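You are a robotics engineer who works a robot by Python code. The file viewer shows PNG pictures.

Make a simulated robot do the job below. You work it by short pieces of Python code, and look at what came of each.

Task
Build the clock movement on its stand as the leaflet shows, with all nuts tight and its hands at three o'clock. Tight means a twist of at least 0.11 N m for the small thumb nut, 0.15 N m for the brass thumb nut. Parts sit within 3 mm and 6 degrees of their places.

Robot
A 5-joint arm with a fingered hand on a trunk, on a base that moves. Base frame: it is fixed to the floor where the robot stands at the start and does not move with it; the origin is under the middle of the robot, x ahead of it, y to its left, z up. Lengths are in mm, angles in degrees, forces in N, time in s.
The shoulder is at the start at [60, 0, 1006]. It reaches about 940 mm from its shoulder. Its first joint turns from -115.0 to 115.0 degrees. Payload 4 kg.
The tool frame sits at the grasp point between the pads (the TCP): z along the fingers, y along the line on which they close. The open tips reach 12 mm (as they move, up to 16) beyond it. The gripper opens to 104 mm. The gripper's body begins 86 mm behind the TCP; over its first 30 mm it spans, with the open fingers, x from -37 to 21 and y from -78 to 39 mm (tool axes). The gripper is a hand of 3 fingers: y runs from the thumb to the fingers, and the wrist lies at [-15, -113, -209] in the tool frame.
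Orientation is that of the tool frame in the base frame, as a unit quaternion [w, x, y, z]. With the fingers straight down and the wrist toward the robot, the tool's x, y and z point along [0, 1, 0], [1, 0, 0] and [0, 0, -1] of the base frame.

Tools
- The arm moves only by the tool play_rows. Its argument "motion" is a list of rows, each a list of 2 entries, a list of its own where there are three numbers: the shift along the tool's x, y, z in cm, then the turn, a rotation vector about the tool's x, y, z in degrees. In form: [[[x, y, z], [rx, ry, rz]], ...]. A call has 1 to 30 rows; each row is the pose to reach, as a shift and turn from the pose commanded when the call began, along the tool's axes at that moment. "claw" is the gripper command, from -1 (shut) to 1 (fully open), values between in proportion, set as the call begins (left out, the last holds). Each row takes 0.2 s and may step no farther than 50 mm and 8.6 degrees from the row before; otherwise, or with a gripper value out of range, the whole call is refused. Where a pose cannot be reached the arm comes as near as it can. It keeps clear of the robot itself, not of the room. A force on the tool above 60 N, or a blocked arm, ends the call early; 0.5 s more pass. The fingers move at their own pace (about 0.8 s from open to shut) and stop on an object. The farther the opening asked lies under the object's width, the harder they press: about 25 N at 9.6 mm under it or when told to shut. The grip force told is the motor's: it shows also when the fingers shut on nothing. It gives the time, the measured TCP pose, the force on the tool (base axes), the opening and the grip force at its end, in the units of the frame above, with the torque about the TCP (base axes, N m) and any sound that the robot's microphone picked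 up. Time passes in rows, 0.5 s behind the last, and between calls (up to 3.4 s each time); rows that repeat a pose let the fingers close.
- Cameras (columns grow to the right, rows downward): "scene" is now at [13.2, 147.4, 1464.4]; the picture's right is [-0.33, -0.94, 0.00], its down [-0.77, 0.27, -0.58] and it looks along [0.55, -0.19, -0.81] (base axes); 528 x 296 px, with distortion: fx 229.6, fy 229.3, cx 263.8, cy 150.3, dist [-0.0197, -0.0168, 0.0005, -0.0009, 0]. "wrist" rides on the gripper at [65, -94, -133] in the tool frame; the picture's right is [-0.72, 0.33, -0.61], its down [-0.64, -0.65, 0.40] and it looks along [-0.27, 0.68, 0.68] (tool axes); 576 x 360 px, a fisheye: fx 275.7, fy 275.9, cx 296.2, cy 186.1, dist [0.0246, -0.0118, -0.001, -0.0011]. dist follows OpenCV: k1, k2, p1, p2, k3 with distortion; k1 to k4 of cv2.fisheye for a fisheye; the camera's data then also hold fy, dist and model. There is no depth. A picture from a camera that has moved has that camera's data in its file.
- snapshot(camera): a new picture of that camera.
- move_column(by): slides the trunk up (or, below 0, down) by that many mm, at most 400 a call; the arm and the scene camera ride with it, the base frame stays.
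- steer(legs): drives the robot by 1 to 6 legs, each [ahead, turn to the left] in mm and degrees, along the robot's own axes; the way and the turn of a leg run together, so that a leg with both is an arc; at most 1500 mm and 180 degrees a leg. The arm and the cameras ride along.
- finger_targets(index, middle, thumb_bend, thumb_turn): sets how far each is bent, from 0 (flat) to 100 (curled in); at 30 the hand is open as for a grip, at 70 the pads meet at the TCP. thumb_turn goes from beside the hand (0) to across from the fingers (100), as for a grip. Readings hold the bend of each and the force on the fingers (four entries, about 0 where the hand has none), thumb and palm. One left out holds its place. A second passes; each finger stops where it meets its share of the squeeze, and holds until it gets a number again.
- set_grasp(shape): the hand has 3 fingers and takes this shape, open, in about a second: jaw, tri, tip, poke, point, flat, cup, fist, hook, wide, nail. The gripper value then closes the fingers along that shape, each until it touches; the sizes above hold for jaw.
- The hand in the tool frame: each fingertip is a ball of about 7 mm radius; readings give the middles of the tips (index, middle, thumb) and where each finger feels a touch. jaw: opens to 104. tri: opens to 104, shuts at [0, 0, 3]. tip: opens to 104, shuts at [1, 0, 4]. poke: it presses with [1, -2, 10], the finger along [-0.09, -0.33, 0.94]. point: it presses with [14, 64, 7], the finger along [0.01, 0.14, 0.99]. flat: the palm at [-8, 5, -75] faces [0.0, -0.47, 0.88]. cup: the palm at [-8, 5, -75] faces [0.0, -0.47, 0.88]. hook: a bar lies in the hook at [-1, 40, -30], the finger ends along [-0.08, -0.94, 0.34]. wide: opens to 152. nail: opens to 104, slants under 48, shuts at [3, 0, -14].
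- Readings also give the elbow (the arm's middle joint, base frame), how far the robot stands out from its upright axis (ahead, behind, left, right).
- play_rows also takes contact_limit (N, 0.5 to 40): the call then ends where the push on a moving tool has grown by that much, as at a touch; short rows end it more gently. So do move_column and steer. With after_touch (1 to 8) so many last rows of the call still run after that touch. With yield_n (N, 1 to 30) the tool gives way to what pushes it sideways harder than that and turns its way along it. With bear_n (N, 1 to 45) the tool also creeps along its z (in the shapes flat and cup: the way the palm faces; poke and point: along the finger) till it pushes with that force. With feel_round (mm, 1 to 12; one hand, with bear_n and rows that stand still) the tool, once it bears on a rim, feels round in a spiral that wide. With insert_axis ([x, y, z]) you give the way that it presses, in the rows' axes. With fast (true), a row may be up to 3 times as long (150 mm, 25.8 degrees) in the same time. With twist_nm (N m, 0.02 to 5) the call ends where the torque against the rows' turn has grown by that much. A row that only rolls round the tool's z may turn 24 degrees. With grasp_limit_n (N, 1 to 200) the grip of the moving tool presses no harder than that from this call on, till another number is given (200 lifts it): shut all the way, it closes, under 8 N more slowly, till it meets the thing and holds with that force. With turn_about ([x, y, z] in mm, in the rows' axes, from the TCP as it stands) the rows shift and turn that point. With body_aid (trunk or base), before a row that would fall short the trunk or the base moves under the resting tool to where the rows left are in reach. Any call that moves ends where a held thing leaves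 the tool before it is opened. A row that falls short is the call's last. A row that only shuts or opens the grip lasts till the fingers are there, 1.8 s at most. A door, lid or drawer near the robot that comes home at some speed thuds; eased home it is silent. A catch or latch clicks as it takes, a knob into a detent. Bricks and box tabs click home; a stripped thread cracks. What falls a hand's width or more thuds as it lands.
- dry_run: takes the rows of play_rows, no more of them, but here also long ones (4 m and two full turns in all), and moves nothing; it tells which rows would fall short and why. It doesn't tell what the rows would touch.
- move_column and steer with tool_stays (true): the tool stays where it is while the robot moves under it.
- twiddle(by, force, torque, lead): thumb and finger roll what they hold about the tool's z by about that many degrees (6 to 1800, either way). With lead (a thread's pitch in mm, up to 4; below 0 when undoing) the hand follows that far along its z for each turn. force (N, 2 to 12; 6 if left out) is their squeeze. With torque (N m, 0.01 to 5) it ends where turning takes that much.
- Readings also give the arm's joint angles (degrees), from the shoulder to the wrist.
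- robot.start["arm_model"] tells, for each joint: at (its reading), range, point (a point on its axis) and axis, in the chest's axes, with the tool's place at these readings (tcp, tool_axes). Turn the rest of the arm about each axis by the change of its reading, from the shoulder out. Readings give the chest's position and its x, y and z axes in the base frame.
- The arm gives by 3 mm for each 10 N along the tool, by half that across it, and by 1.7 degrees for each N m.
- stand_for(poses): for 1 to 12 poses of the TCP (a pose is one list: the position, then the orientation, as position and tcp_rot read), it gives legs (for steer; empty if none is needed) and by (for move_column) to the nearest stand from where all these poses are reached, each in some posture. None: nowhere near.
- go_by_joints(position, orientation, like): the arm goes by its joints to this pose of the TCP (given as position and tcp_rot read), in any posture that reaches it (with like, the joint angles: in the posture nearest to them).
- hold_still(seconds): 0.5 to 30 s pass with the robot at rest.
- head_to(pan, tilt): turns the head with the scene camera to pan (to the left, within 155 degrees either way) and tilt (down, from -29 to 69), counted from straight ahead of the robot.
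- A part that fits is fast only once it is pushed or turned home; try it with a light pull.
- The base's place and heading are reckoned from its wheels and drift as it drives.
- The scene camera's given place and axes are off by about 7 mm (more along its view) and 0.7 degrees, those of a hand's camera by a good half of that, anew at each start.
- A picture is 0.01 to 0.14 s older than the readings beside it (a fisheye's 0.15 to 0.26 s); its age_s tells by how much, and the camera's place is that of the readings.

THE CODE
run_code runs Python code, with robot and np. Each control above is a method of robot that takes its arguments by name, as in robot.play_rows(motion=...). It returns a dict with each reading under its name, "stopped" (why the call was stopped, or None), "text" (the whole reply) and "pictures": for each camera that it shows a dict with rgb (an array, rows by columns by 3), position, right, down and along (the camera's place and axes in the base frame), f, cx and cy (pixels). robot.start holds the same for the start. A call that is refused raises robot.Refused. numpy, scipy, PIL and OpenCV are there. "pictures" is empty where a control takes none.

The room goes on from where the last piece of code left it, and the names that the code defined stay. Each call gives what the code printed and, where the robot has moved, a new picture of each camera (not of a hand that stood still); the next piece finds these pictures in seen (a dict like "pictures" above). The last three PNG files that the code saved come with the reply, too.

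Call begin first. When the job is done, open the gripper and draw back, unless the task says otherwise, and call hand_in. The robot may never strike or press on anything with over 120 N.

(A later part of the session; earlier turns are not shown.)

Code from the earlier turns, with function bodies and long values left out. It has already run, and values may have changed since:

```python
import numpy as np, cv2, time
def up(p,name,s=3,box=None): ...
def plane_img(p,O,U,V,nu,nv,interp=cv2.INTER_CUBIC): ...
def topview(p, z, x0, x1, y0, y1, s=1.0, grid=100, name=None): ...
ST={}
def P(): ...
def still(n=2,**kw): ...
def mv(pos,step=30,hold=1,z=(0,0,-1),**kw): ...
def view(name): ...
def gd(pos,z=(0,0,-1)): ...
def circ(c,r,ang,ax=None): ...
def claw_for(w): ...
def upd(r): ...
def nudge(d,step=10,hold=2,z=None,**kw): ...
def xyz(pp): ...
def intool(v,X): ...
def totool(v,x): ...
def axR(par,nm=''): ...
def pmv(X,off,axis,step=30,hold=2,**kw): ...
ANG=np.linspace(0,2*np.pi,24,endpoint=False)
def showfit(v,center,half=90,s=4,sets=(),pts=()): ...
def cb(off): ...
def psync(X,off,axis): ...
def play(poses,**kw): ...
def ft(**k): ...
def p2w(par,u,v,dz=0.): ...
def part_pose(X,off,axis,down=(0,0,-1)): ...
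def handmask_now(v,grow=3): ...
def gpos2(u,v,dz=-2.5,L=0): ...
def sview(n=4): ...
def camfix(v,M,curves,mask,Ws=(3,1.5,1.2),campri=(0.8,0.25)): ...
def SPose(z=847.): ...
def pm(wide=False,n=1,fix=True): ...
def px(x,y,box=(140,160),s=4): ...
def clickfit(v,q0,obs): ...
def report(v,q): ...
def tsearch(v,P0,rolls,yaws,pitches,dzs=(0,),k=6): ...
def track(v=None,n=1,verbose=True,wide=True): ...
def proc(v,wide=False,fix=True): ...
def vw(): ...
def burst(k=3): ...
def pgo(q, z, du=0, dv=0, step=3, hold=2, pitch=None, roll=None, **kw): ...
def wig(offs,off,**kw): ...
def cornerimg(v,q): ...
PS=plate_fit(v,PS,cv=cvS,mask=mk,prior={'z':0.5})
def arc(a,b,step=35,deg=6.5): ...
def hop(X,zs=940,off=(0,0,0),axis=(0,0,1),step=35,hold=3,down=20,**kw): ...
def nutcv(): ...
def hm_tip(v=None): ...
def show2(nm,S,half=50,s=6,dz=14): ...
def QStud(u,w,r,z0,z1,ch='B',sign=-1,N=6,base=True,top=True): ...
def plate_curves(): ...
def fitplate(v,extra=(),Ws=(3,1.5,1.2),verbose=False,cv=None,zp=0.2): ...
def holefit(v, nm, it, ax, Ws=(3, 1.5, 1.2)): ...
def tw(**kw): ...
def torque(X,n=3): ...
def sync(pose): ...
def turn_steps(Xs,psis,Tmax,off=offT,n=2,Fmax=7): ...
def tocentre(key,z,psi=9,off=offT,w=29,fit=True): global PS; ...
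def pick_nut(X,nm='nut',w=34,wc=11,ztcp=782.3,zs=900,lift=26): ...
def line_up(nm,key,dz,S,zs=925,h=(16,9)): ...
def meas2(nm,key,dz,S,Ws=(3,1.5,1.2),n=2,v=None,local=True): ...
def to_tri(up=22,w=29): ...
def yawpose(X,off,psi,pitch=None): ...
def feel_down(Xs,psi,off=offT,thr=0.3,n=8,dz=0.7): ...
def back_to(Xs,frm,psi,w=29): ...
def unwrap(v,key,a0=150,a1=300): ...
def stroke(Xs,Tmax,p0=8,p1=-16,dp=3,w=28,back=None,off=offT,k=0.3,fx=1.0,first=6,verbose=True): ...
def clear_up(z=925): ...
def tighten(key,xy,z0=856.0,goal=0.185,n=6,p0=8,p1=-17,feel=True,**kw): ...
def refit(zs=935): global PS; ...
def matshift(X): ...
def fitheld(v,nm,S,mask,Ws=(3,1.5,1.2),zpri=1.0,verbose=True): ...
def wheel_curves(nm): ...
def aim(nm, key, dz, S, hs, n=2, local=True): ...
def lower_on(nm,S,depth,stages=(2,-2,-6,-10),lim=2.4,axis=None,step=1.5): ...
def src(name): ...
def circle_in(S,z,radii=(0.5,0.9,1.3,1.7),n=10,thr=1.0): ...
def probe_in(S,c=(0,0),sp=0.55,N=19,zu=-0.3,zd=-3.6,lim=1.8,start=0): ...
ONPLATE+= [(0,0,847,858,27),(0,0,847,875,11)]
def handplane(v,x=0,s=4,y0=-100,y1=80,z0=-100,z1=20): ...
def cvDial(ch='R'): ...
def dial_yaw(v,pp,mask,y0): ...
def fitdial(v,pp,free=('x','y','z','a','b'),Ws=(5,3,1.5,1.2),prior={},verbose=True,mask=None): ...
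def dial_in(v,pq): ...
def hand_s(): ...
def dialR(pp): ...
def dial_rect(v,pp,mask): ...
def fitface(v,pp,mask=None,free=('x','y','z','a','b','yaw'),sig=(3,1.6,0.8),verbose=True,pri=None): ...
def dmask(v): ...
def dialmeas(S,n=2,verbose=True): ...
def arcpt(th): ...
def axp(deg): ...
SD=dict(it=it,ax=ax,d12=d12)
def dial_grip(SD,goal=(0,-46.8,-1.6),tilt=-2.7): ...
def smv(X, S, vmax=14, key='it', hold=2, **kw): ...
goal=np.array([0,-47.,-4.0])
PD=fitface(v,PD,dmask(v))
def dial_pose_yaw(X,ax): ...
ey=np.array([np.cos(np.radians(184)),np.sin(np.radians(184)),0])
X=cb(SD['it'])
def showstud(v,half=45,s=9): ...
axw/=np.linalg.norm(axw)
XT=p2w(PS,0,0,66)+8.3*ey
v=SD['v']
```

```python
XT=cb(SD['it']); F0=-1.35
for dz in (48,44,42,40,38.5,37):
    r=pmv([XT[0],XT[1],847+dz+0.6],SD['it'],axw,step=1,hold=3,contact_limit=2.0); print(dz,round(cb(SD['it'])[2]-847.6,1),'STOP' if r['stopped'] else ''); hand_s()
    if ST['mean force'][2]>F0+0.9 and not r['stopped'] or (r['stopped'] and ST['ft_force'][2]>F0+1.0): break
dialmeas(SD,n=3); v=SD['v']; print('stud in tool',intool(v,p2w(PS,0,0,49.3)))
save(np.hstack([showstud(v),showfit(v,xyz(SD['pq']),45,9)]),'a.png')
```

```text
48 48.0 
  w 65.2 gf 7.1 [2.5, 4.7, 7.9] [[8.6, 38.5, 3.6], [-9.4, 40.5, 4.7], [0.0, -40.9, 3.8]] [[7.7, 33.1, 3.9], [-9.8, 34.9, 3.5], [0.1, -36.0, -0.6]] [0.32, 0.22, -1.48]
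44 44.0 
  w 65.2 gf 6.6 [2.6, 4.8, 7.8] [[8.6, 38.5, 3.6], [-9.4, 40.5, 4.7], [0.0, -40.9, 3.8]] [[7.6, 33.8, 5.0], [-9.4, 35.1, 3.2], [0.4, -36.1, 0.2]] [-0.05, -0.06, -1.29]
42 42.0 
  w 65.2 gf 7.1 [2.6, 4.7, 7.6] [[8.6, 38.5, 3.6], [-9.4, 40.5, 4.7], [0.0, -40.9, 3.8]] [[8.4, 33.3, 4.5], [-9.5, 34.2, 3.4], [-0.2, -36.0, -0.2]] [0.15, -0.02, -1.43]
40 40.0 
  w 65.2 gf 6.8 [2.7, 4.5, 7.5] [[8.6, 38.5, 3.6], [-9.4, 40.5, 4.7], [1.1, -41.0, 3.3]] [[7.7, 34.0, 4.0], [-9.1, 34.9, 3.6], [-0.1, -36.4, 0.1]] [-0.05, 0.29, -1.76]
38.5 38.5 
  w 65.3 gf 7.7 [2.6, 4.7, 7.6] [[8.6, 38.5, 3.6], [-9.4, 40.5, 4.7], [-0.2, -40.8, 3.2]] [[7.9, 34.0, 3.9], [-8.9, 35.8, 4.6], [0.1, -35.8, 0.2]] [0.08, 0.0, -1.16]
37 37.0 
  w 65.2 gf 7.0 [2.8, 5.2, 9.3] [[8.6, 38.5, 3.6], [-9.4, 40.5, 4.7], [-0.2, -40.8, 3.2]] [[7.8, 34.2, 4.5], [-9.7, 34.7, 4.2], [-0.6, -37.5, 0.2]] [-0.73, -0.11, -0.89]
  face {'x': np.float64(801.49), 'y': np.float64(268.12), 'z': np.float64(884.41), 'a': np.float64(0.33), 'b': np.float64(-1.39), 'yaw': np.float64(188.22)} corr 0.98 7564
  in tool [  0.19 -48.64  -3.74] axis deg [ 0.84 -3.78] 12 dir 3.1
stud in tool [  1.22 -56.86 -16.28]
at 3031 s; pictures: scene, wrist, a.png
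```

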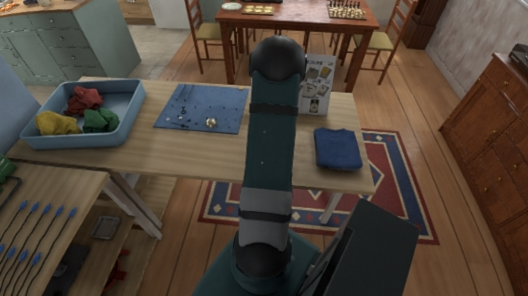

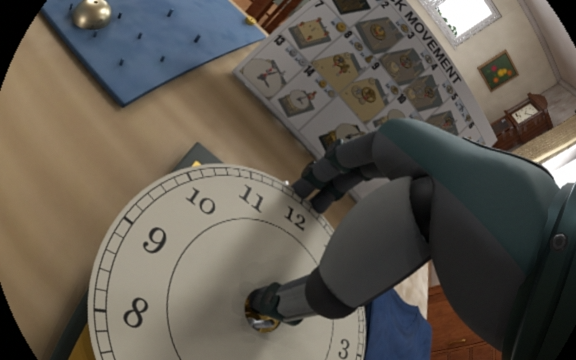

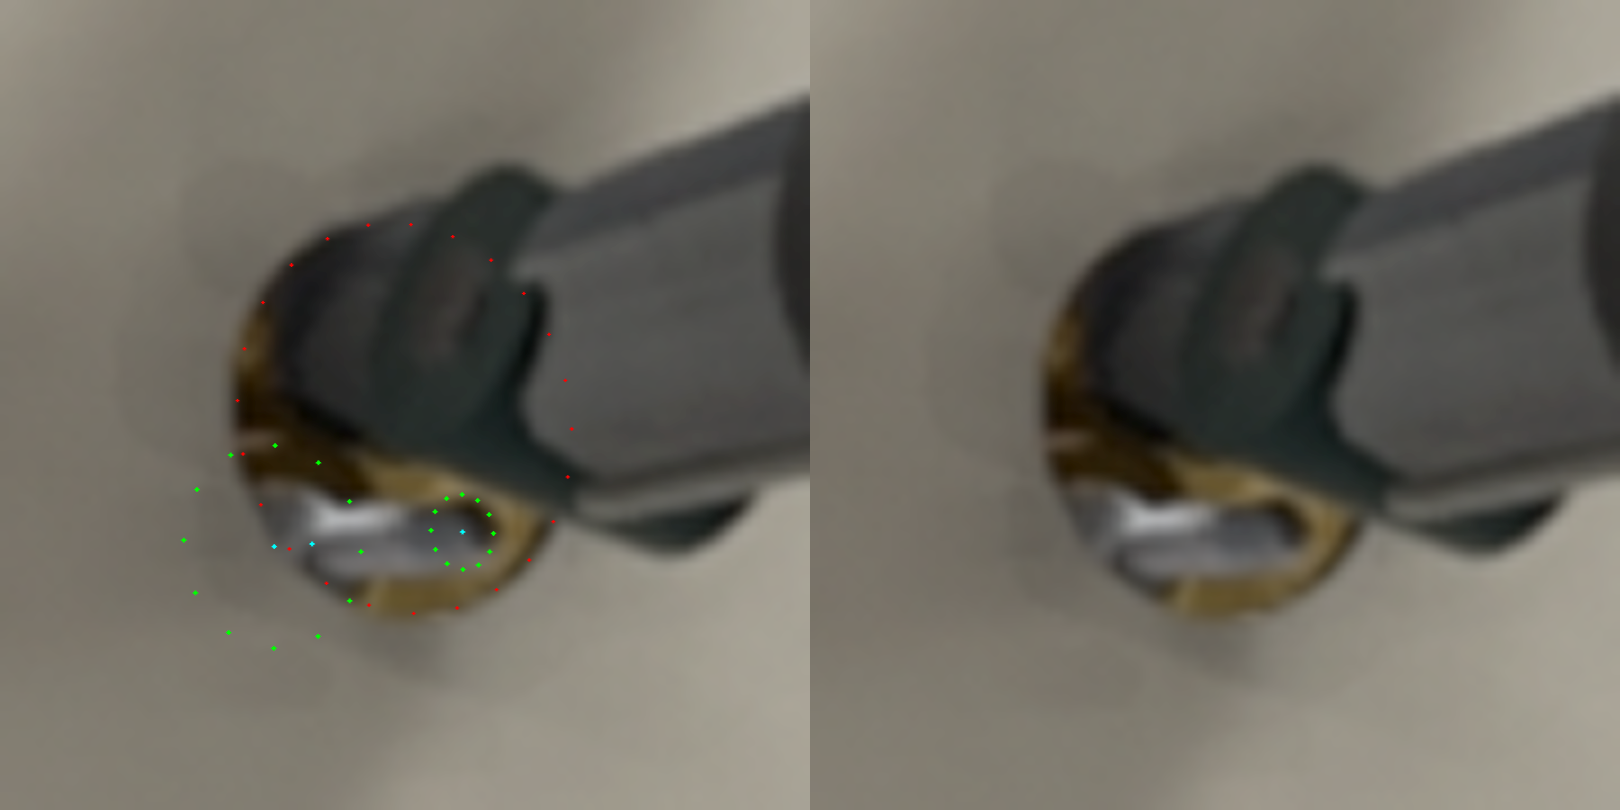

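```python
XT=cb(SD['it'])+0.3*ey
r=pmv(XT+[0,0,-2.2],SD['it'],axw,step=0.6,hold=3,contact_limit=2.0); print(round(cb(SD['it'])[2]-847.6,1)); hand_s(); print(ST['bend'])
b=ST['bend']; r=ft(index=b[0]-7,middle=b[1]-7); hand_s(); print(ST['bend'], [k for k in r if 'sound' in k or 'hear' in k], ST['text'][-300:])
still(2); dialmeas(SD,n=3); v=SD['v']; pq=SD['pq']
def instand(X): a=np.radians(PS['yaw']); d=np.array(X)-xyz(PS); return np.array([d[0]*np.sin(a)-d[1]*np.cos(a),d[0]*np.cos(a)+d[1]*np.sin(a),d[2]])
print(instand(xyz(pq)))
save(np.hstack([showstud(v),showfit(v,xyz(SD['pq']),45,9)]),'a.png')
```

```text
extra: {'stopped in row 4': "the force on the tool changed by as much as was asked; the commanded pose now lies on the row's line, as far a"}
36.4
  w 65.3 gf 6.8 [2.9, 5.0, 8.6] [[8.6, 38.5, 3.6], [-9.4, 40.5, 4.7], [-0.2, -40.8, 3.2]] [[8.2, 33.8, 3.4], [-8.7, 35.4, 4.2], [-0.5, -35.9, -0.5]] [-0.73, -0.11, -0.89]
[45.0, 45.0, 45.0, 100.0]
  w 73.3 gf 2.7 [0.0, 0.0, 4.6] [[8.7, 46.3, 4.4], [-8.5, 48.7, 3.7], [-0.2, -40.8, 3.2]] [None, None, [0.1, -53.3, -13.5]] [-0.65, -0.18, 0.05]
[39.0, 38.0, 44.0, 99.0] []  1380.6]
trunk travel left (down, up): [-635.0, 355.0]
robot x, y, heading: [1332.6, 352.6, -116.0]
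stands out: [385.0, 286.0, 326.0, 551.0]
chest position: [1335.7, 354.4, 1122.3]
chest axes: [[-0.4403, -0.8979, -0.0001], [0.8979, -0.4403, 0.0001], [-0.0001, 0.0, 1.0]]
head pan, tilt: [-54.9, 50.1]
  face {'x': np.float64(800.64), 'y': np.float64(267.03), 'z': np.float64(883.81), 'a': np.float64(1.35), 'b': np.float64(1.39), 'yaw': np.float64(187.51)} corr 0.98 7814
  in tool [  0.17 -46.67  -3.05] axis deg [ 3.51 -2.41] 12 dir 2.4
[ 1.07  9.97 36.81]
at 3034 s; pictures: scene, wrist, a.png
```

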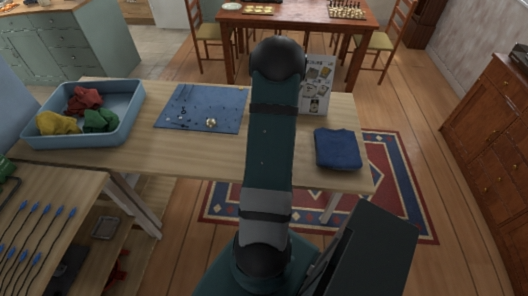

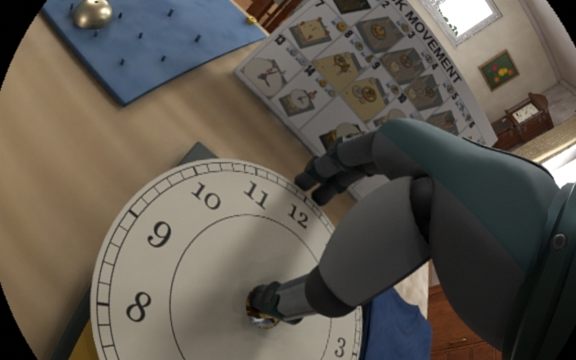

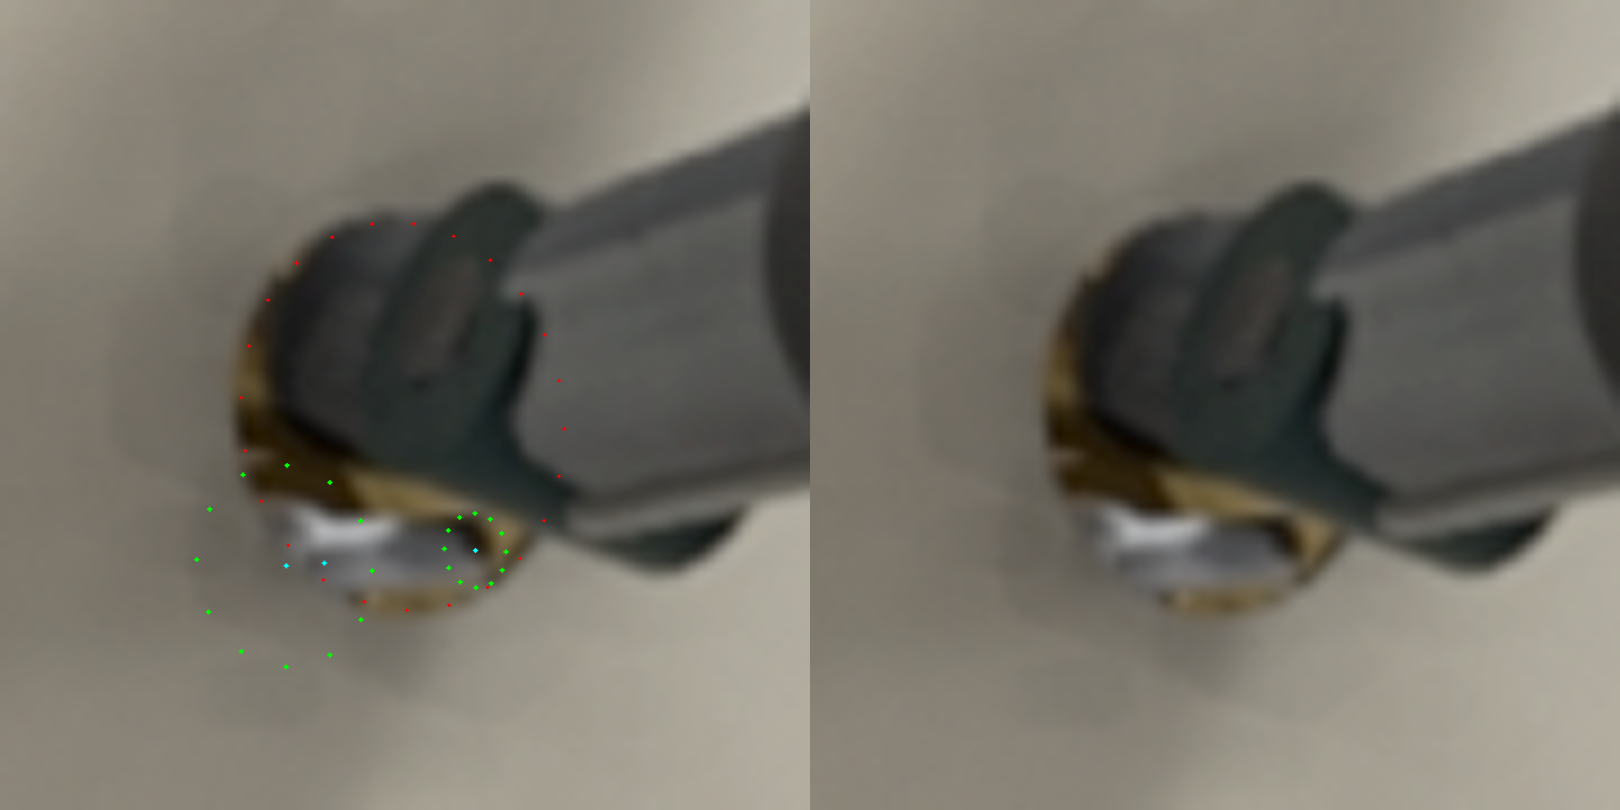

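```python
r=ft(thumb_bend=43); hand_s(); print(ST['bend'])
dialmeas(SD,n=1); print(instand(xyz(SD['pq'])))
```

```text
w 75.6 gf 5.6 [0.0, 0.0, 11.9] [[9.2, 47.9, 3.6], [-8.5, 48.7, 3.7], [-0.3, -42.7, 3.8]] [None, None, [-0.3, -54.4, -13.0]] [-2.76, -0.75, 0.88]
[39.0, 38.0, 44.0, 99.0]
  face {'x': np.float64(801.06), 'y': np.float64(267.39), 'z': np.float64(880.26), 'a': np.float64(4.23), 'b': np.float64(1.43), 'yaw': np.float64(186.69)} corr 0.98 7851
  in tool [  0.01 -48.07   0.73] axis deg [3.29 0.46] 12 dir 1.4
[ 1.37  9.51 33.26]
at 3036 s; pictures: scene, wrist
```

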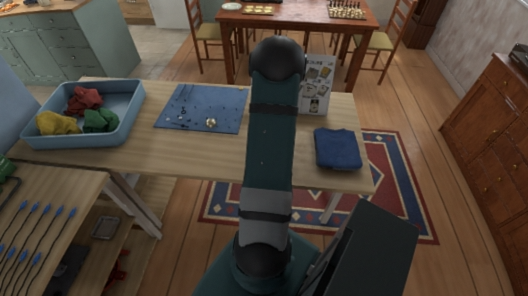

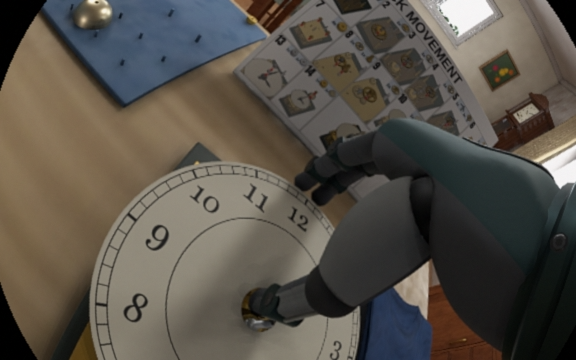

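```python
def rise(dz,side=(0,0,0),step=1,**kw):
    p,R=ST['cmd']; n=int(np.ceil(abs(dz)/step)); ps=[(p+(np.array([0,0,dz])+np.array(side))*(i+1)/n,R) for i in range(n)]; return play(ps+ps[-1:]*2,**kw)
for dz,sd in ((3,0.4),(4,0),(5,-0.5),(8,-1)):
    r=rise(dz,sd*ey,contact_limit=5); hand_s(); v=view(n=1); pq=fitface(v,SD['pq'],dmask(v)); SD['pq']=pq; print(instand(xyz(pq)))
rise(20,step=4,contact_limit=4); v=view(n=3); pq=fitface(v,SD['pq'],dmask(v)); SD['pq']=pq; print(instand(xyz(pq)))
save(np.hstack([showstud(v),showfit(v,xyz(SD['pq']),45,9)]),'a.png')
```

```text
w 75.6 gf 0.3 [0.0, 0.0, 0.1] [[9.2, 47.9, 3.6], [-8.5, 48.7, 3.7], [1.3, -42.6, 4.2]] None [0.04, -0.07, -0.11]
  face {'x': np.float64(800.55), 'y': np.float64(266.64), 'z': np.float64(879.18), 'a': np.float64(-6.38), 'b': np.float64(-0.82), 'yaw': np.float64(188.38)} corr 0.98 8065
[ 0.7  10.12 32.18]
  w 76.1 gf 0.0 [0.1, 0.0, 0.1] [[5.7, 48.3, 3.9], [-10.1, 48.7, 4.4], [0.2, -43.0, 2.7]] None [-0.09, -0.14, 0.09]
  face {'x': np.float64(801.05), 'y': np.float64(266.71), 'z': np.float64(879.13), 'a': np.float64(-6.47), 'b': np.float64(-0.77), 'yaw': np.float64(188.39)} corr 0.98 8110
[ 0.7   9.61 32.13]
  w 76.1 gf 0.1 [0.0, 0.1, 0.0] [[5.7, 48.3, 3.9], [-10.1, 48.7, 4.4], [0.2, -43.0, 2.7]] None [-0.2, 0.34, 0.23]
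  face {'x': np.float64(801.3), 'y': np.float64(267.12), 'z': np.float64(877.82), 'a': np.float64(-6.47), 'b': np.float64(-0.76), 'yaw': np.float64(188.35)} corr 0.98 8208
[ 1.06  9.31 30.82]
  w 76.1 gf 0.0 [0.1, 0.0, 0.0] [[5.7, 48.3, 3.9], [-10.1, 48.7, 4.4], [0.2, -43.0, 2.7]] None [0.19, -0.48, 0.12]
  face {'x': np.float64(801.19), 'y': np.float64(266.57), 'z': np.float64(879.04), 'a': np.float64(-6.54), 'b': np.float64(-0.73), 'yaw': np.float64(188.42)} corr 0.98 8404
[ 0.53  9.5  32.04]
  face {'x': np.float64(800.73), 'y': np.float64(267.0), 'z': np.float64(879.09), 'a': np.float64(-6.45), 'b': np.float64(-0.65), 'yaw': np.float64(188.37)} corr 0.97 8755
[ 1.03  9.89 32.09]
at 3044 s; pictures: scene, wrist, a.png
```

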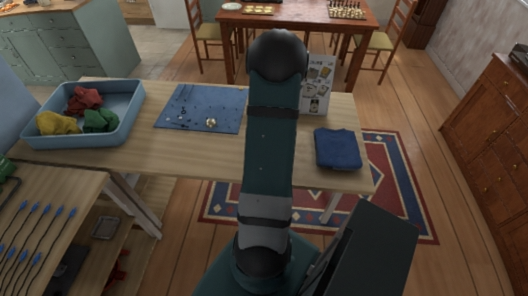

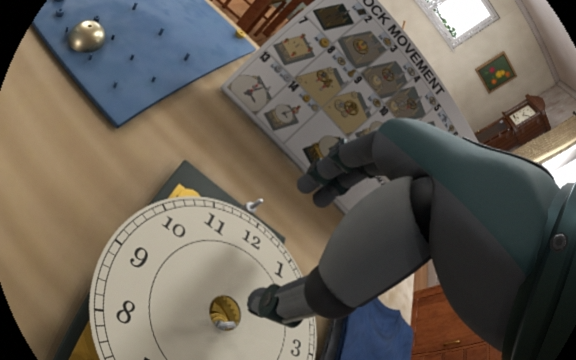

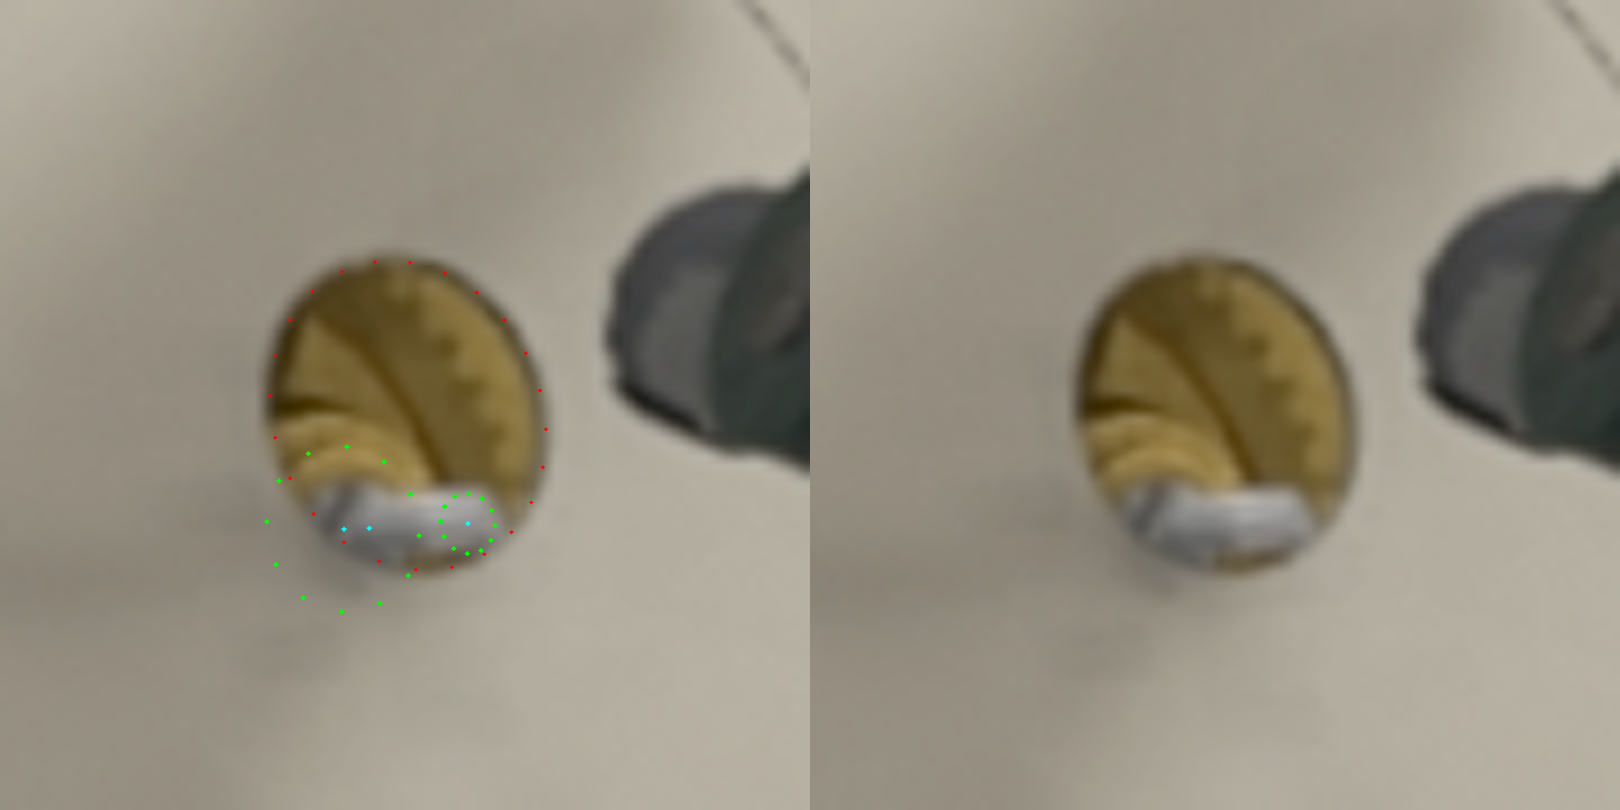

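```python
rise(15,step=8)
for k in range(2): ft(index=28,middle=28,thumb_bend=0)
hand_s(); tp=np.array(ST['fingertips']); offF=(tp[0]+tp[1])/2
PD=dict(SD['pq']); XF=xyz(PD)+ey*(84.5+10); XF[2]=847+21.5+0.4
pmv(XF+[0,0,45],offF,axp(12),step=10,hold=0); psync(XF+[0,0,22],offF,axp(12)); still(2)
print('thumb',instand(cb(tp[2])))
r=pmv(XF,offF,axp(12),step=2.5,hold=3,contact_limit=2.5); hand_s(); print('thumb',instand(cb(tp[2])),instand(cb(tp[0])),instand(cb(tp[1])))
def dmask2(v):
    m=handmask_now(v,2).copy(); cv2.fillPoly(m,[np.array([(215,360),(240,315),(300,272),(330,235),(360,205),(576,200),(576,360)])],0); return m
v=view(n=2); pq=fitface(v,PD,dmask2(v)); print(instand(xyz(pq)))
save(gain(up(v,None,4,(100,130,400,360))),'a.png')
```

```text
w 117.9 gf 0.0 [0.1, 0.1, 0.0] [[5.7, 55.6, 3.7], [-10.9, 62.4, 2.8], [-6.5, -75.2, -6.6]] None [0.21, -0.2, 0.02]
thumb [ -0.83 -24.85  81.44]
  w 120.6 gf 0.0 [0.0, 0.1, 0.0] [[6.7, 58.4, 2.7], [-10.9, 62.4, 2.8], [-4.6, -75.9, -7.0]] None [-0.17, -0.11, -0.11]
thumb [ -0.83 -24.85  59.44] [ -0.29 101.54  22.17] [ 16.92 106.67  21.63]
  face {'x': np.float64(800.56), 'y': np.float64(266.5), 'z': np.float64(878.49), 'a': np.float64(-6.28), 'b': np.float64(-0.64), 'yaw': np.float64(188.36)} corr 0.99 7781
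[ 0.57 10.13 31.49]
at 3053 s; pictures: scene, wrist, a.png
```

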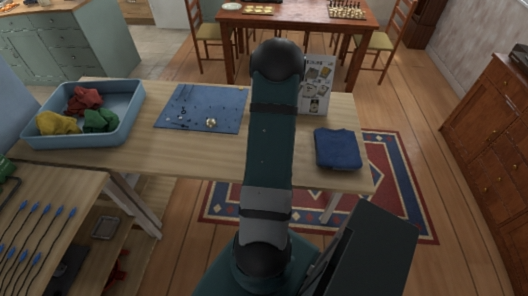

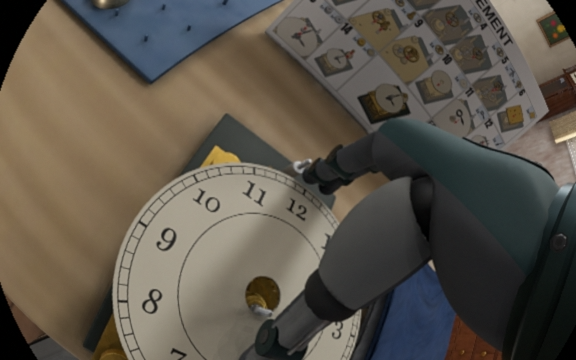

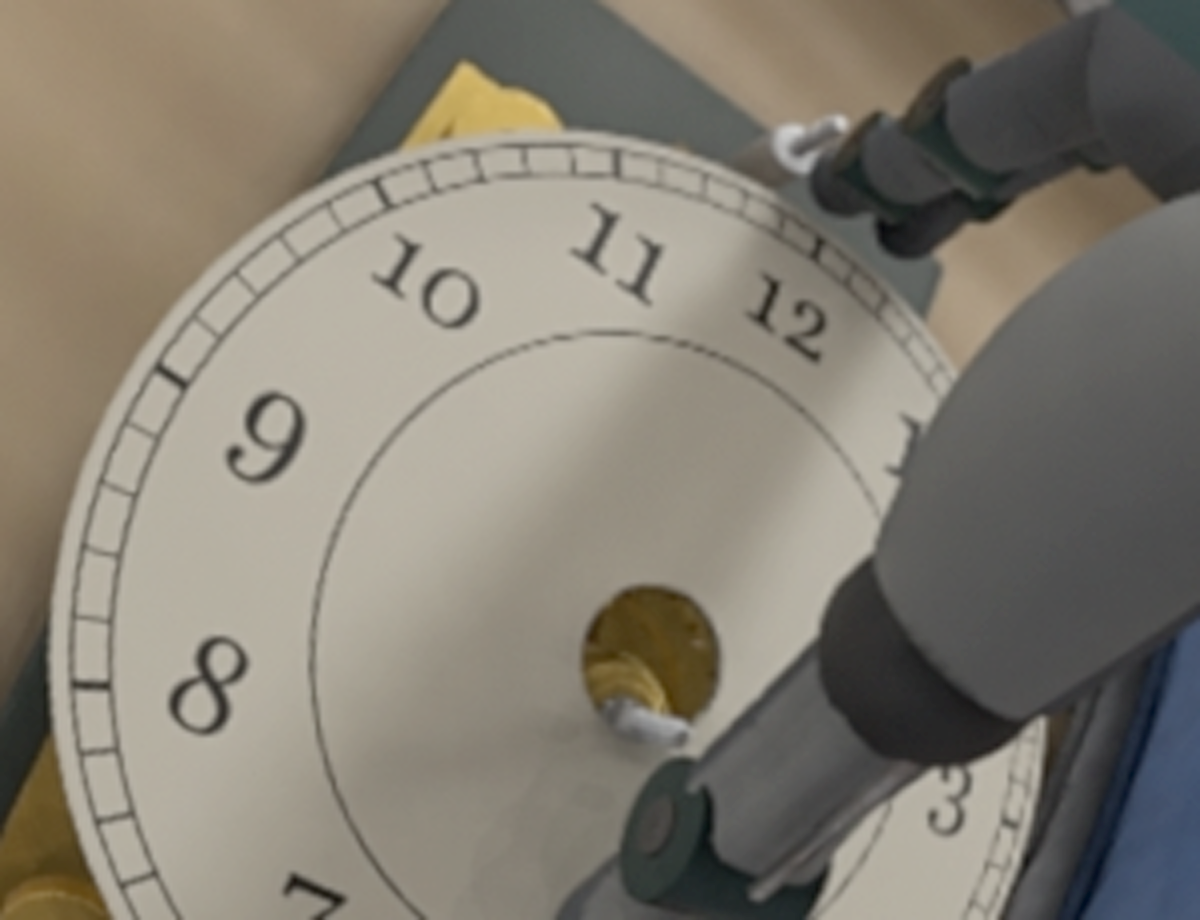

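```python
av=np.radians(PS['yaw']); ev=np.array([np.cos(av),np.sin(av),0]); eu=np.array([np.sin(av),-np.cos(av),0])
def dstate(n=1,sig=(3,1.6,0.8)):
    global PD
    v=view(n=n); PD=fitface(v,PD,dmask2(v),verbose=False,sig=sig); M=dialR(PD)
    ft_=[instand(xyz(PD)+M@np.array([a,b,-25.])) for a,b in((0,55),(-40,-45),(40,-45))]
    print('  c',instand(xyz(PD)).round(1),'tilt',round(M[:,2]@eu*57.3,1),round(M[:,2]@ev*57.3,1),'yaw',round(PD['yaw']-PS['yaw'],1),'feet',[f.round(1).tolist() for f in ft_],[ST['finger forces'][i] for i in(0,1,4)]); return v
XF=cb(offF)+0.3*eu
for k in range(8):
    XF=XF-1.5*ev; r=pmv(XF,offF,axp(12),step=0.8,hold=2,contact_limit=3); v=dstate()
    if max(ST['finger forces'][:2])>2: break
```

```text
c [ 1.2 10.4 30.8] tilt 0.4 6.3 yaw -0.1 feet [[1.1, 62.4, -0.1], [-39.0, -37.0, 11.1], [41.0, -37.1, 10.6]] [0.1, 0.1, 0.1]
  c [ 0.4  9.  31.2] tilt 0.3 6.3 yaw 0.0 feet [[0.2, 60.9, 0.3], [-39.7, -38.4, 11.4], [40.2, -38.5, 11.0]] [0.5, 0.1, 0.1]
  c [ 0.9  5.4 30.3] tilt 2.5 5.2 yaw 0.4 feet [[-0.6, 57.9, 0.4], [-39.8, -41.9, 11.2], [40.1, -41.5, 7.7]] [0.2, 0.0, 0.0]
  c [ 0.9  4.4 30.5] tilt 0.9 5.1 yaw 0.7 feet [[-0.2, 56.9, 0.7], [-39.0, -43.1, 10.3], [41.0, -42.2, 8.9]] [0.2, 0.0, 0.0]
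  c [ 1.6  4.  29.4] tilt 2.2 7.7 yaw 0.3 feet [[0.2, 55.1, -2.8], [-38.9, -44.1, 12.3], [41.0, -43.9, 9.2]] [0.1, 0.0, 0.1]
  c [ 1.7  2.8 28.5] tilt 2.3 7.7 yaw 0.3 feet [[0.3, 54.0, -3.6], [-38.8, -45.2, 11.4], [41.1, -45.0, 8.2]] [0.2, 0.1, 0.1]
  c [ 1.2  3.4 29.1] tilt 2.2 7.8 yaw 0.3 feet [[-0.2, 54.5, -3.1], [-39.3, -44.7, 12.0], [40.6, -44.5, 8.9]] [0.5, 0.0, 0.0]
  c [ 1.2  3.7 28.7] tilt 2.5 7.8 yaw 0.1 feet [[-0.1, 54.7, -3.5], [-39.5, -44.3, 11.8], [40.4, -44.3, 8.4]] [1.2, 0.0, 0.0]
at 3062 s; pictures: scene, wrist
```

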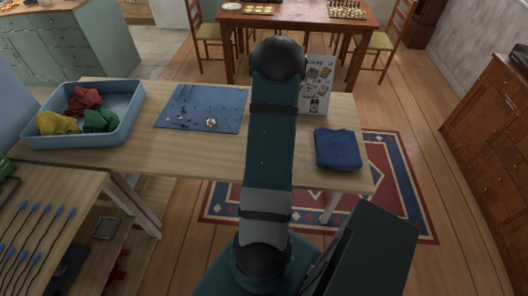

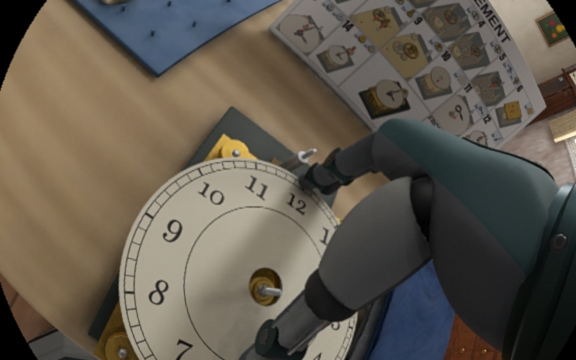

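```python
XF=XF+5.5*ev; pmv(XF,offF,axp(12),step=2,hold=0); XF=XF+[0,0,-8.5]; r=pmv(XF,offF,axp(12),step=1.5,hold=2,contact_limit=2.5); hand_s(); v=dstate()
for k in range(8):
    XF=XF-0.8*ev; r=pmv(XF,offF,axp(12),step=0.8,hold=2,contact_limit=3); v=dstate()
    if max(ST['finger forces'][:2])>0.7 or instand(xyz(PD))[2]<27: break
hand_s(); print(instand(cb(np.array(ST['fingertips'][0]))))
```

```text
w 116.9 gf 0.0 [0.1, 0.0, 0.0] [[6.5, 54.5, 4.4], [-10.9, 62.4, 2.8], [-4.6, -75.9, -7.0]] None [-0.14, -0.02, 0.32]
  c [ 2.   2.6 29.3] tilt 2.2 7.9 yaw 0.3 feet [[0.6, 53.6, -3.0], [-38.6, -45.5, 12.3], [41.3, -45.4, 9.2]] [0.1, 0.0, 0.0]
  c [ 1.4  3.9 29.1] tilt 2.2 7.8 yaw 0.3 feet [[0.1, 55.0, -3.1], [-39.1, -44.2, 12.0], [40.8, -44.0, 8.9]] [0.0, 0.0, 0.1]
  c [ 1.4  3.5 29.4] tilt 2.2 7.9 yaw 0.3 feet [[0.0, 54.5, -2.9], [-39.2, -44.6, 12.3], [40.7, -44.5, 9.2]] [0.0, 0.0, 0.1]
  c [ 2.1  3.9 29.3] tilt 2.2 7.8 yaw 0.3 feet [[0.8, 55.0, -2.9], [-38.5, -44.2, 12.2], [41.5, -44.0, 9.1]] [0.0, 0.0, 0.0]
  c [ 2.1  4.1 29.3] tilt 2.1 7.8 yaw 0.3 feet [[0.8, 55.2, -2.9], [-38.5, -43.9, 12.1], [41.5, -43.8, 9.1]] [0.0, 0.0, 0.0]
  c [ 1.5  3.6 29.1] tilt 2.1 7.8 yaw 0.2 feet [[0.2, 54.7, -3.1], [-39.1, -44.5, 12.0], [40.9, -44.3, 9.0]] [0.1, 0.0, 0.0]
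  c [ 1.5  3.2 29.2] tilt 2.1 7.8 yaw 0.2 feet [[0.2, 54.3, -3.1], [-39.1, -44.9, 12.0], [40.9, -44.7, 9.1]] [0.1, 0.0, 0.0]
  c [ 1.9  4.  29.9] tilt 2.2 7.8 yaw 0.3 feet [[0.5, 55.1, -2.4], [-38.7, -44.1, 12.8], [41.2, -43.9, 9.7]] [0.0, 0.0, 0.0]
  c [ 1.4  4.  29.5] tilt 2.2 7.8 yaw 0.3 feet [[-0.0, 55.0, -2.7], [-39.3, -44.1, 12.4], [40.7, -43.9, 9.3]] [0.1, 0.0, 0.0]
  w 124.2 gf 0.1 [0.1, 0.0, 0.0] [[6.0, 61.9, 2.4], [-10.9, 62.4, 2.8], [-4.6, -75.9, -7.0]] None [0.07, 0.26, 0.06]
[ 0.37 95.09 13.63]
at 3072 s; pictures: scene, wrist
```

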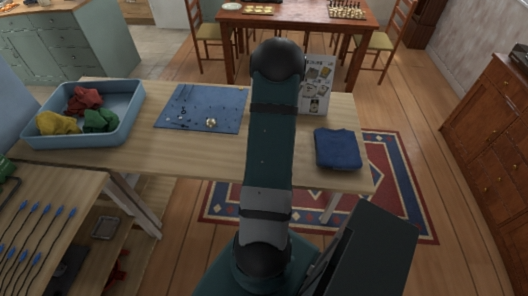

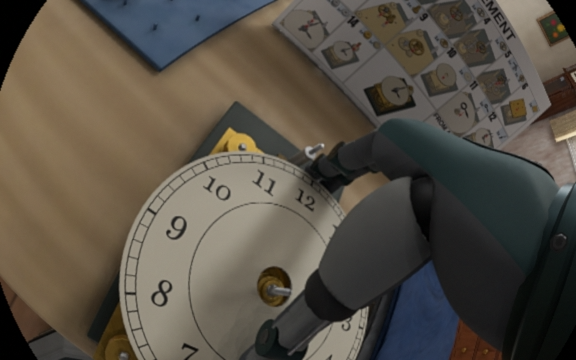

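```python
for k in range(8):
    XF=XF-0.8*ev; r=pmv(XF,offF,axp(12),step=0.8,hold=2,contact_limit=3); v=dstate()
    if max(ST['finger forces'][:2])>0.6 or instand(xyz(PD))[2]<27: break
hand_s()
for k in range(5):
    if instand(xyz(PD))[2]<27.3: break
    XF=XF+[0,0,0.8]-(0.5*ev if max(ST['finger forces'][:2])<0.8 else 0); r=pmv(XF,offF,axp(12),step=0.8,hold=2,contact_limit=3); v=dstate()
hand_s(); print(instand(cb(np.array(ST['fingertips'][0]))))
```

```text
c [ 1.3  3.5 29.4] tilt 2.2 7.8 yaw 0.3 feet [[-0.1, 54.5, -2.8], [-39.3, -44.6, 12.4], [40.6, -44.4, 9.2]] [0.0, 0.0, 0.1]
  c [ 1.5  3.8 29.7] tilt 2.3 7.7 yaw 0.3 feet [[0.1, 54.9, -2.5], [-39.1, -44.2, 12.6], [40.8, -44.1, 9.4]] [0.1, 0.1, 0.1]
  c [ 1.9  3.8 30.1] tilt 2.8 7.8 yaw 0.0 feet [[0.4, 54.9, -2.1], [-39.1, -44.1, 13.4], [40.8, -44.3, 9.6]] [0.3, 0.3, 0.0]
  c [ 1.5  3.  29.2] tilt 2.0 7.7 yaw 0.3 feet [[0.2, 54.1, -3.0], [-39.0, -45.1, 12.0], [40.9, -44.9, 9.1]] [2.1, 0.7, 0.0]
  w 125.0 gf 1.3 [2.1, 0.7, 0.0] [[6.3, 61.6, 1.6], [-11.0, 63.2, 3.6], [-4.6, -75.9, -7.0]] [[7.5, 54.7, 0.1], [-12.1, 57.4, 1.5], None] [-1.32, -0.21, 0.09]
  c [ 1.1  3.7 29.6] tilt 2.5 7.3 yaw -0.5 feet [[0.3, 55.0, -2.2], [-40.2, -43.7, 12.3], [39.7, -44.6, 8.9]] [0.9, 1.6, 0.0]
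  c [ 0.   1.6 24.7] tilt 1.1 3.1 yaw -0.7 feet [[0.2, 55.2, -3.2], [-40.9, -44.2, 2.9], [39.0, -45.2, 1.4]] [0.5, 0.1, 0.0]
  w 123.5 gf 0.2 [0.5, 0.1, 0.0] [[6.1, 60.5, 2.6], [-11.8, 62.6, 3.7], [-4.6, -75.9, -7.0]] [[6.3, 53.1, -0.6], None, None] [-0.82, 0.12, -0.08]
[ 0.13 90.51 15.32]
at 3079 s; pictures: scene, wrist
```

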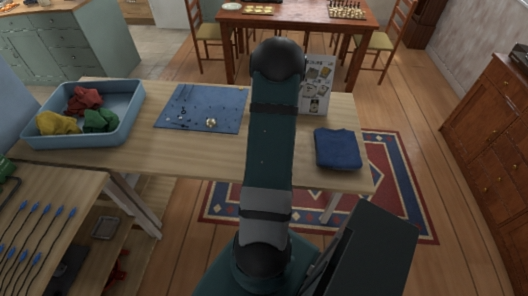

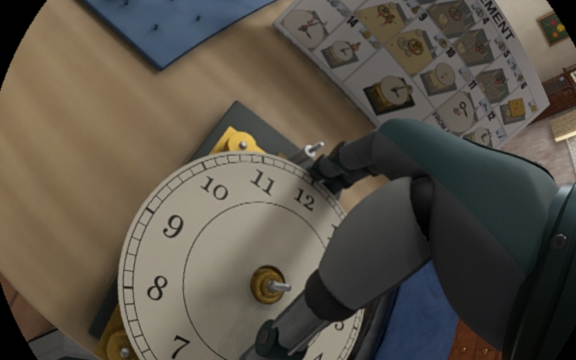

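```python
for k in range(5):
    f=max(ST['finger forces'][:2])
    XF=XF-0.4*eu+[0,0,0.5]-(0.5*ev if f<1.2 else 0); r=pmv(XF,offF,axp(12),step=0.8,hold=2,contact_limit=3); v=dstate(2)
    if abs(axR(PD)[:,2]@ev*57.3)<1.2: break
hand_s()
```

```text
c [ 0.3  1.  25.2] tilt 1.1 3.2 yaw -0.3 feet [[-0.0, 54.5, -2.9], [-40.4, -45.1, 3.5], [39.6, -45.5, 2.0]] [0.0, 0.2, 0.1]
  c [-0.3  1.4 24.3] tilt 0.9 2.8 yaw -0.8 feet [[0.1, 55.1, -3.4], [-41.3, -44.2, 2.1], [38.7, -45.3, 0.8]] [0.4, 0.3, 0.1]
  c [-0.5  1.2 24.8] tilt 0.8 2.4 yaw -0.9 feet [[0.1, 55.1, -2.5], [-41.5, -44.2, 2.2], [38.5, -45.5, 1.2]] [0.7, 0.5, 0.0]
  c [-0.3 -0.5 24.4] tilt -2.1 2.0 yaw -0.1 feet [[0.7, 53.6, -2.5], [-39.5, -46.3, -0.5], [40.5, -46.4, 2.4]] [0.5, 0.1, 0.1]
  c [-0.2  0.3 22. ] tilt 0.1 -0.1 yaw -0.4 feet [[0.1, 55.3, -2.9], [-40.5, -44.4, -3.0], [39.5, -44.9, -3.1]] [0.1, 1.3, 0.0]
  w 125.7 gf 1.0 [0.1, 1.3, 0.0] [[6.2, 62.7, 1.4], [-11.5, 63.6, 3.7], [-4.6, -75.9, -7.0]] [None, [-13.0, 57.1, 2.1], None] [-1.26, -0.29, -0.19]
at 3085 s; pictures: scene, wrist
```

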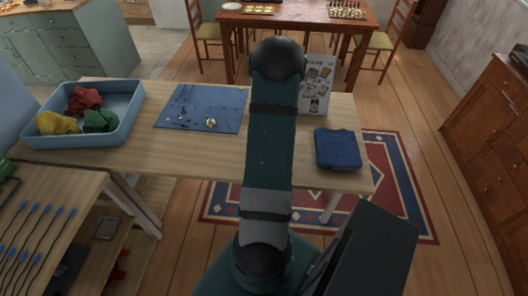

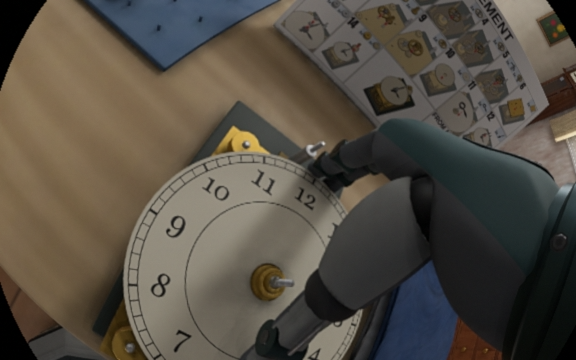

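```python
XF=XF+6*ev; pmv(XF,offF,axp(12),step=2,hold=1); pmv(XF+[0,0,50],offF,axp(12),step=8,hold=0,contact_limit=4)
upd(robot.set_grasp(shape='tri')); still(4,claw=claw_for(60))
gd(p2w(PS,45,-25,95)); still(3); v=view(n=3); PD=fitface(v,PD,dmask(v)); print(instand(xyz(PD)))
save(np.hstack([topview(v,869,700,920,150,380,s=4,grid=0),cv2.resize(showfit(v,p2w(PS,0,0,30),40,10),(880,880))]),'a.png')
```

```text
face {'x': np.float64(811.08), 'y': np.float64(267.89), 'z': np.float64(868.0), 'a': np.float64(-0.11), 'b': np.float64(-0.05), 'yaw': np.float64(188.36)} corr 0.98 15307
[ 0.4  -0.48 21.  ]
at 3094 s; pictures: scene, wrist, a.png
```

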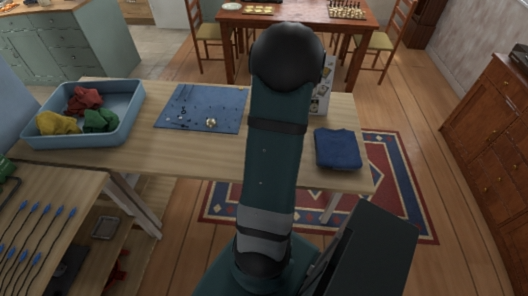

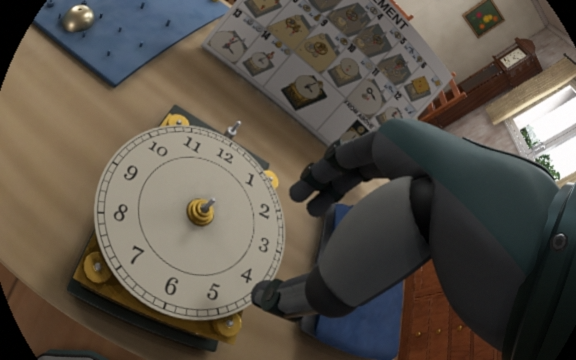

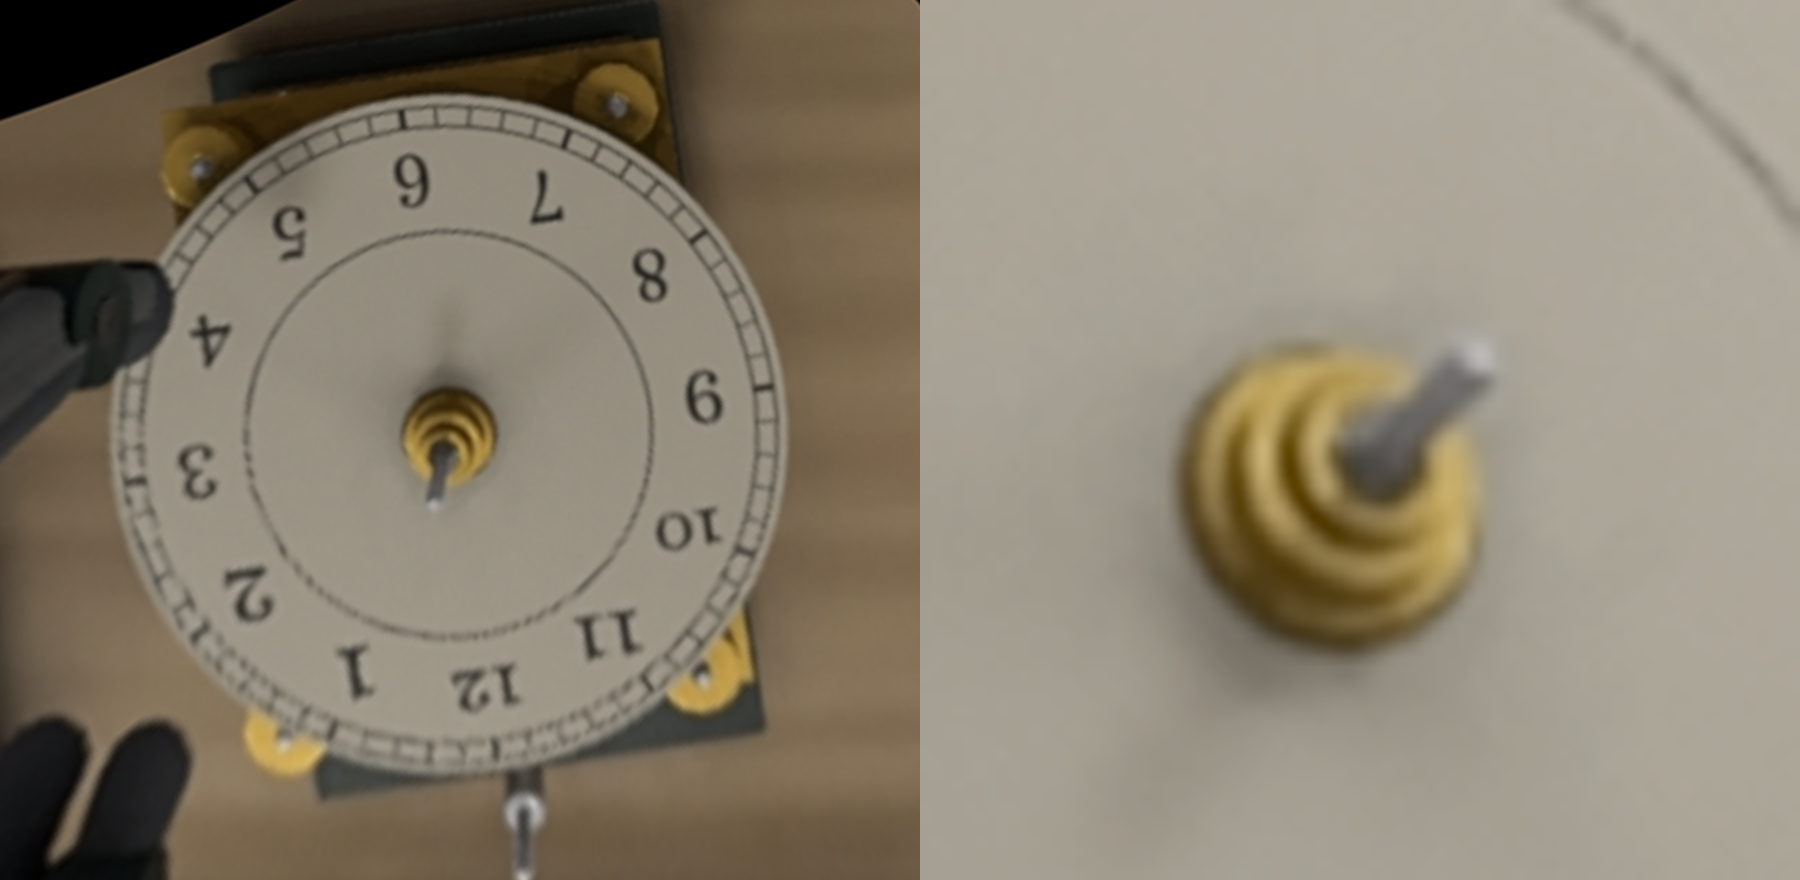

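```python
ONPLATE+=[(0,0,865,869,86)]
still(5,claw=claw_for(100)); vs=[]
for X in (p2w(PS,32,12,42),p2w(PS,25,-28,42)):
    mv([X[0],X[1],max(P()[2],925)],step=20,hold=0); r=mv(X,step=8,hold=3,contact_limit=3); v=view(n=6); pq=fitface(v,PD,dmask2(v)); vs.append((v,pq)); nudge([0,0,36],step=12,hold=0)
ims=[]
for v,pq in vs:
    c=xyz(pq); O=c+[0,0,14]-eu*14+ev*14
    a=gain(plane_img(v,O,eu/16,-ev/16,448,448),1.3).copy()
    ims.append(np.vstack([cv2.resize(showfit(v,c+[0,0,12],32,14),(896,896)),np.hstack([a,a*0])]))
save(np.hstack(ims),'a.png')
```

```text
face {'x': np.float64(811.5), 'y': np.float64(267.59), 'z': np.float64(868.2), 'a': np.float64(-0.18), 'b': np.float64(-0.08), 'yaw': np.float64(188.3)} corr 0.99 11497
  face {'x': np.float64(810.62), 'y': np.float64(266.68), 'z': np.float64(868.97), 'a': np.float64(-0.21), 'b': np.float64(-0.15), 'yaw': np.float64(188.31)} corr 0.98 11707
at 3104 s; pictures: scene, wrist, a.png
```

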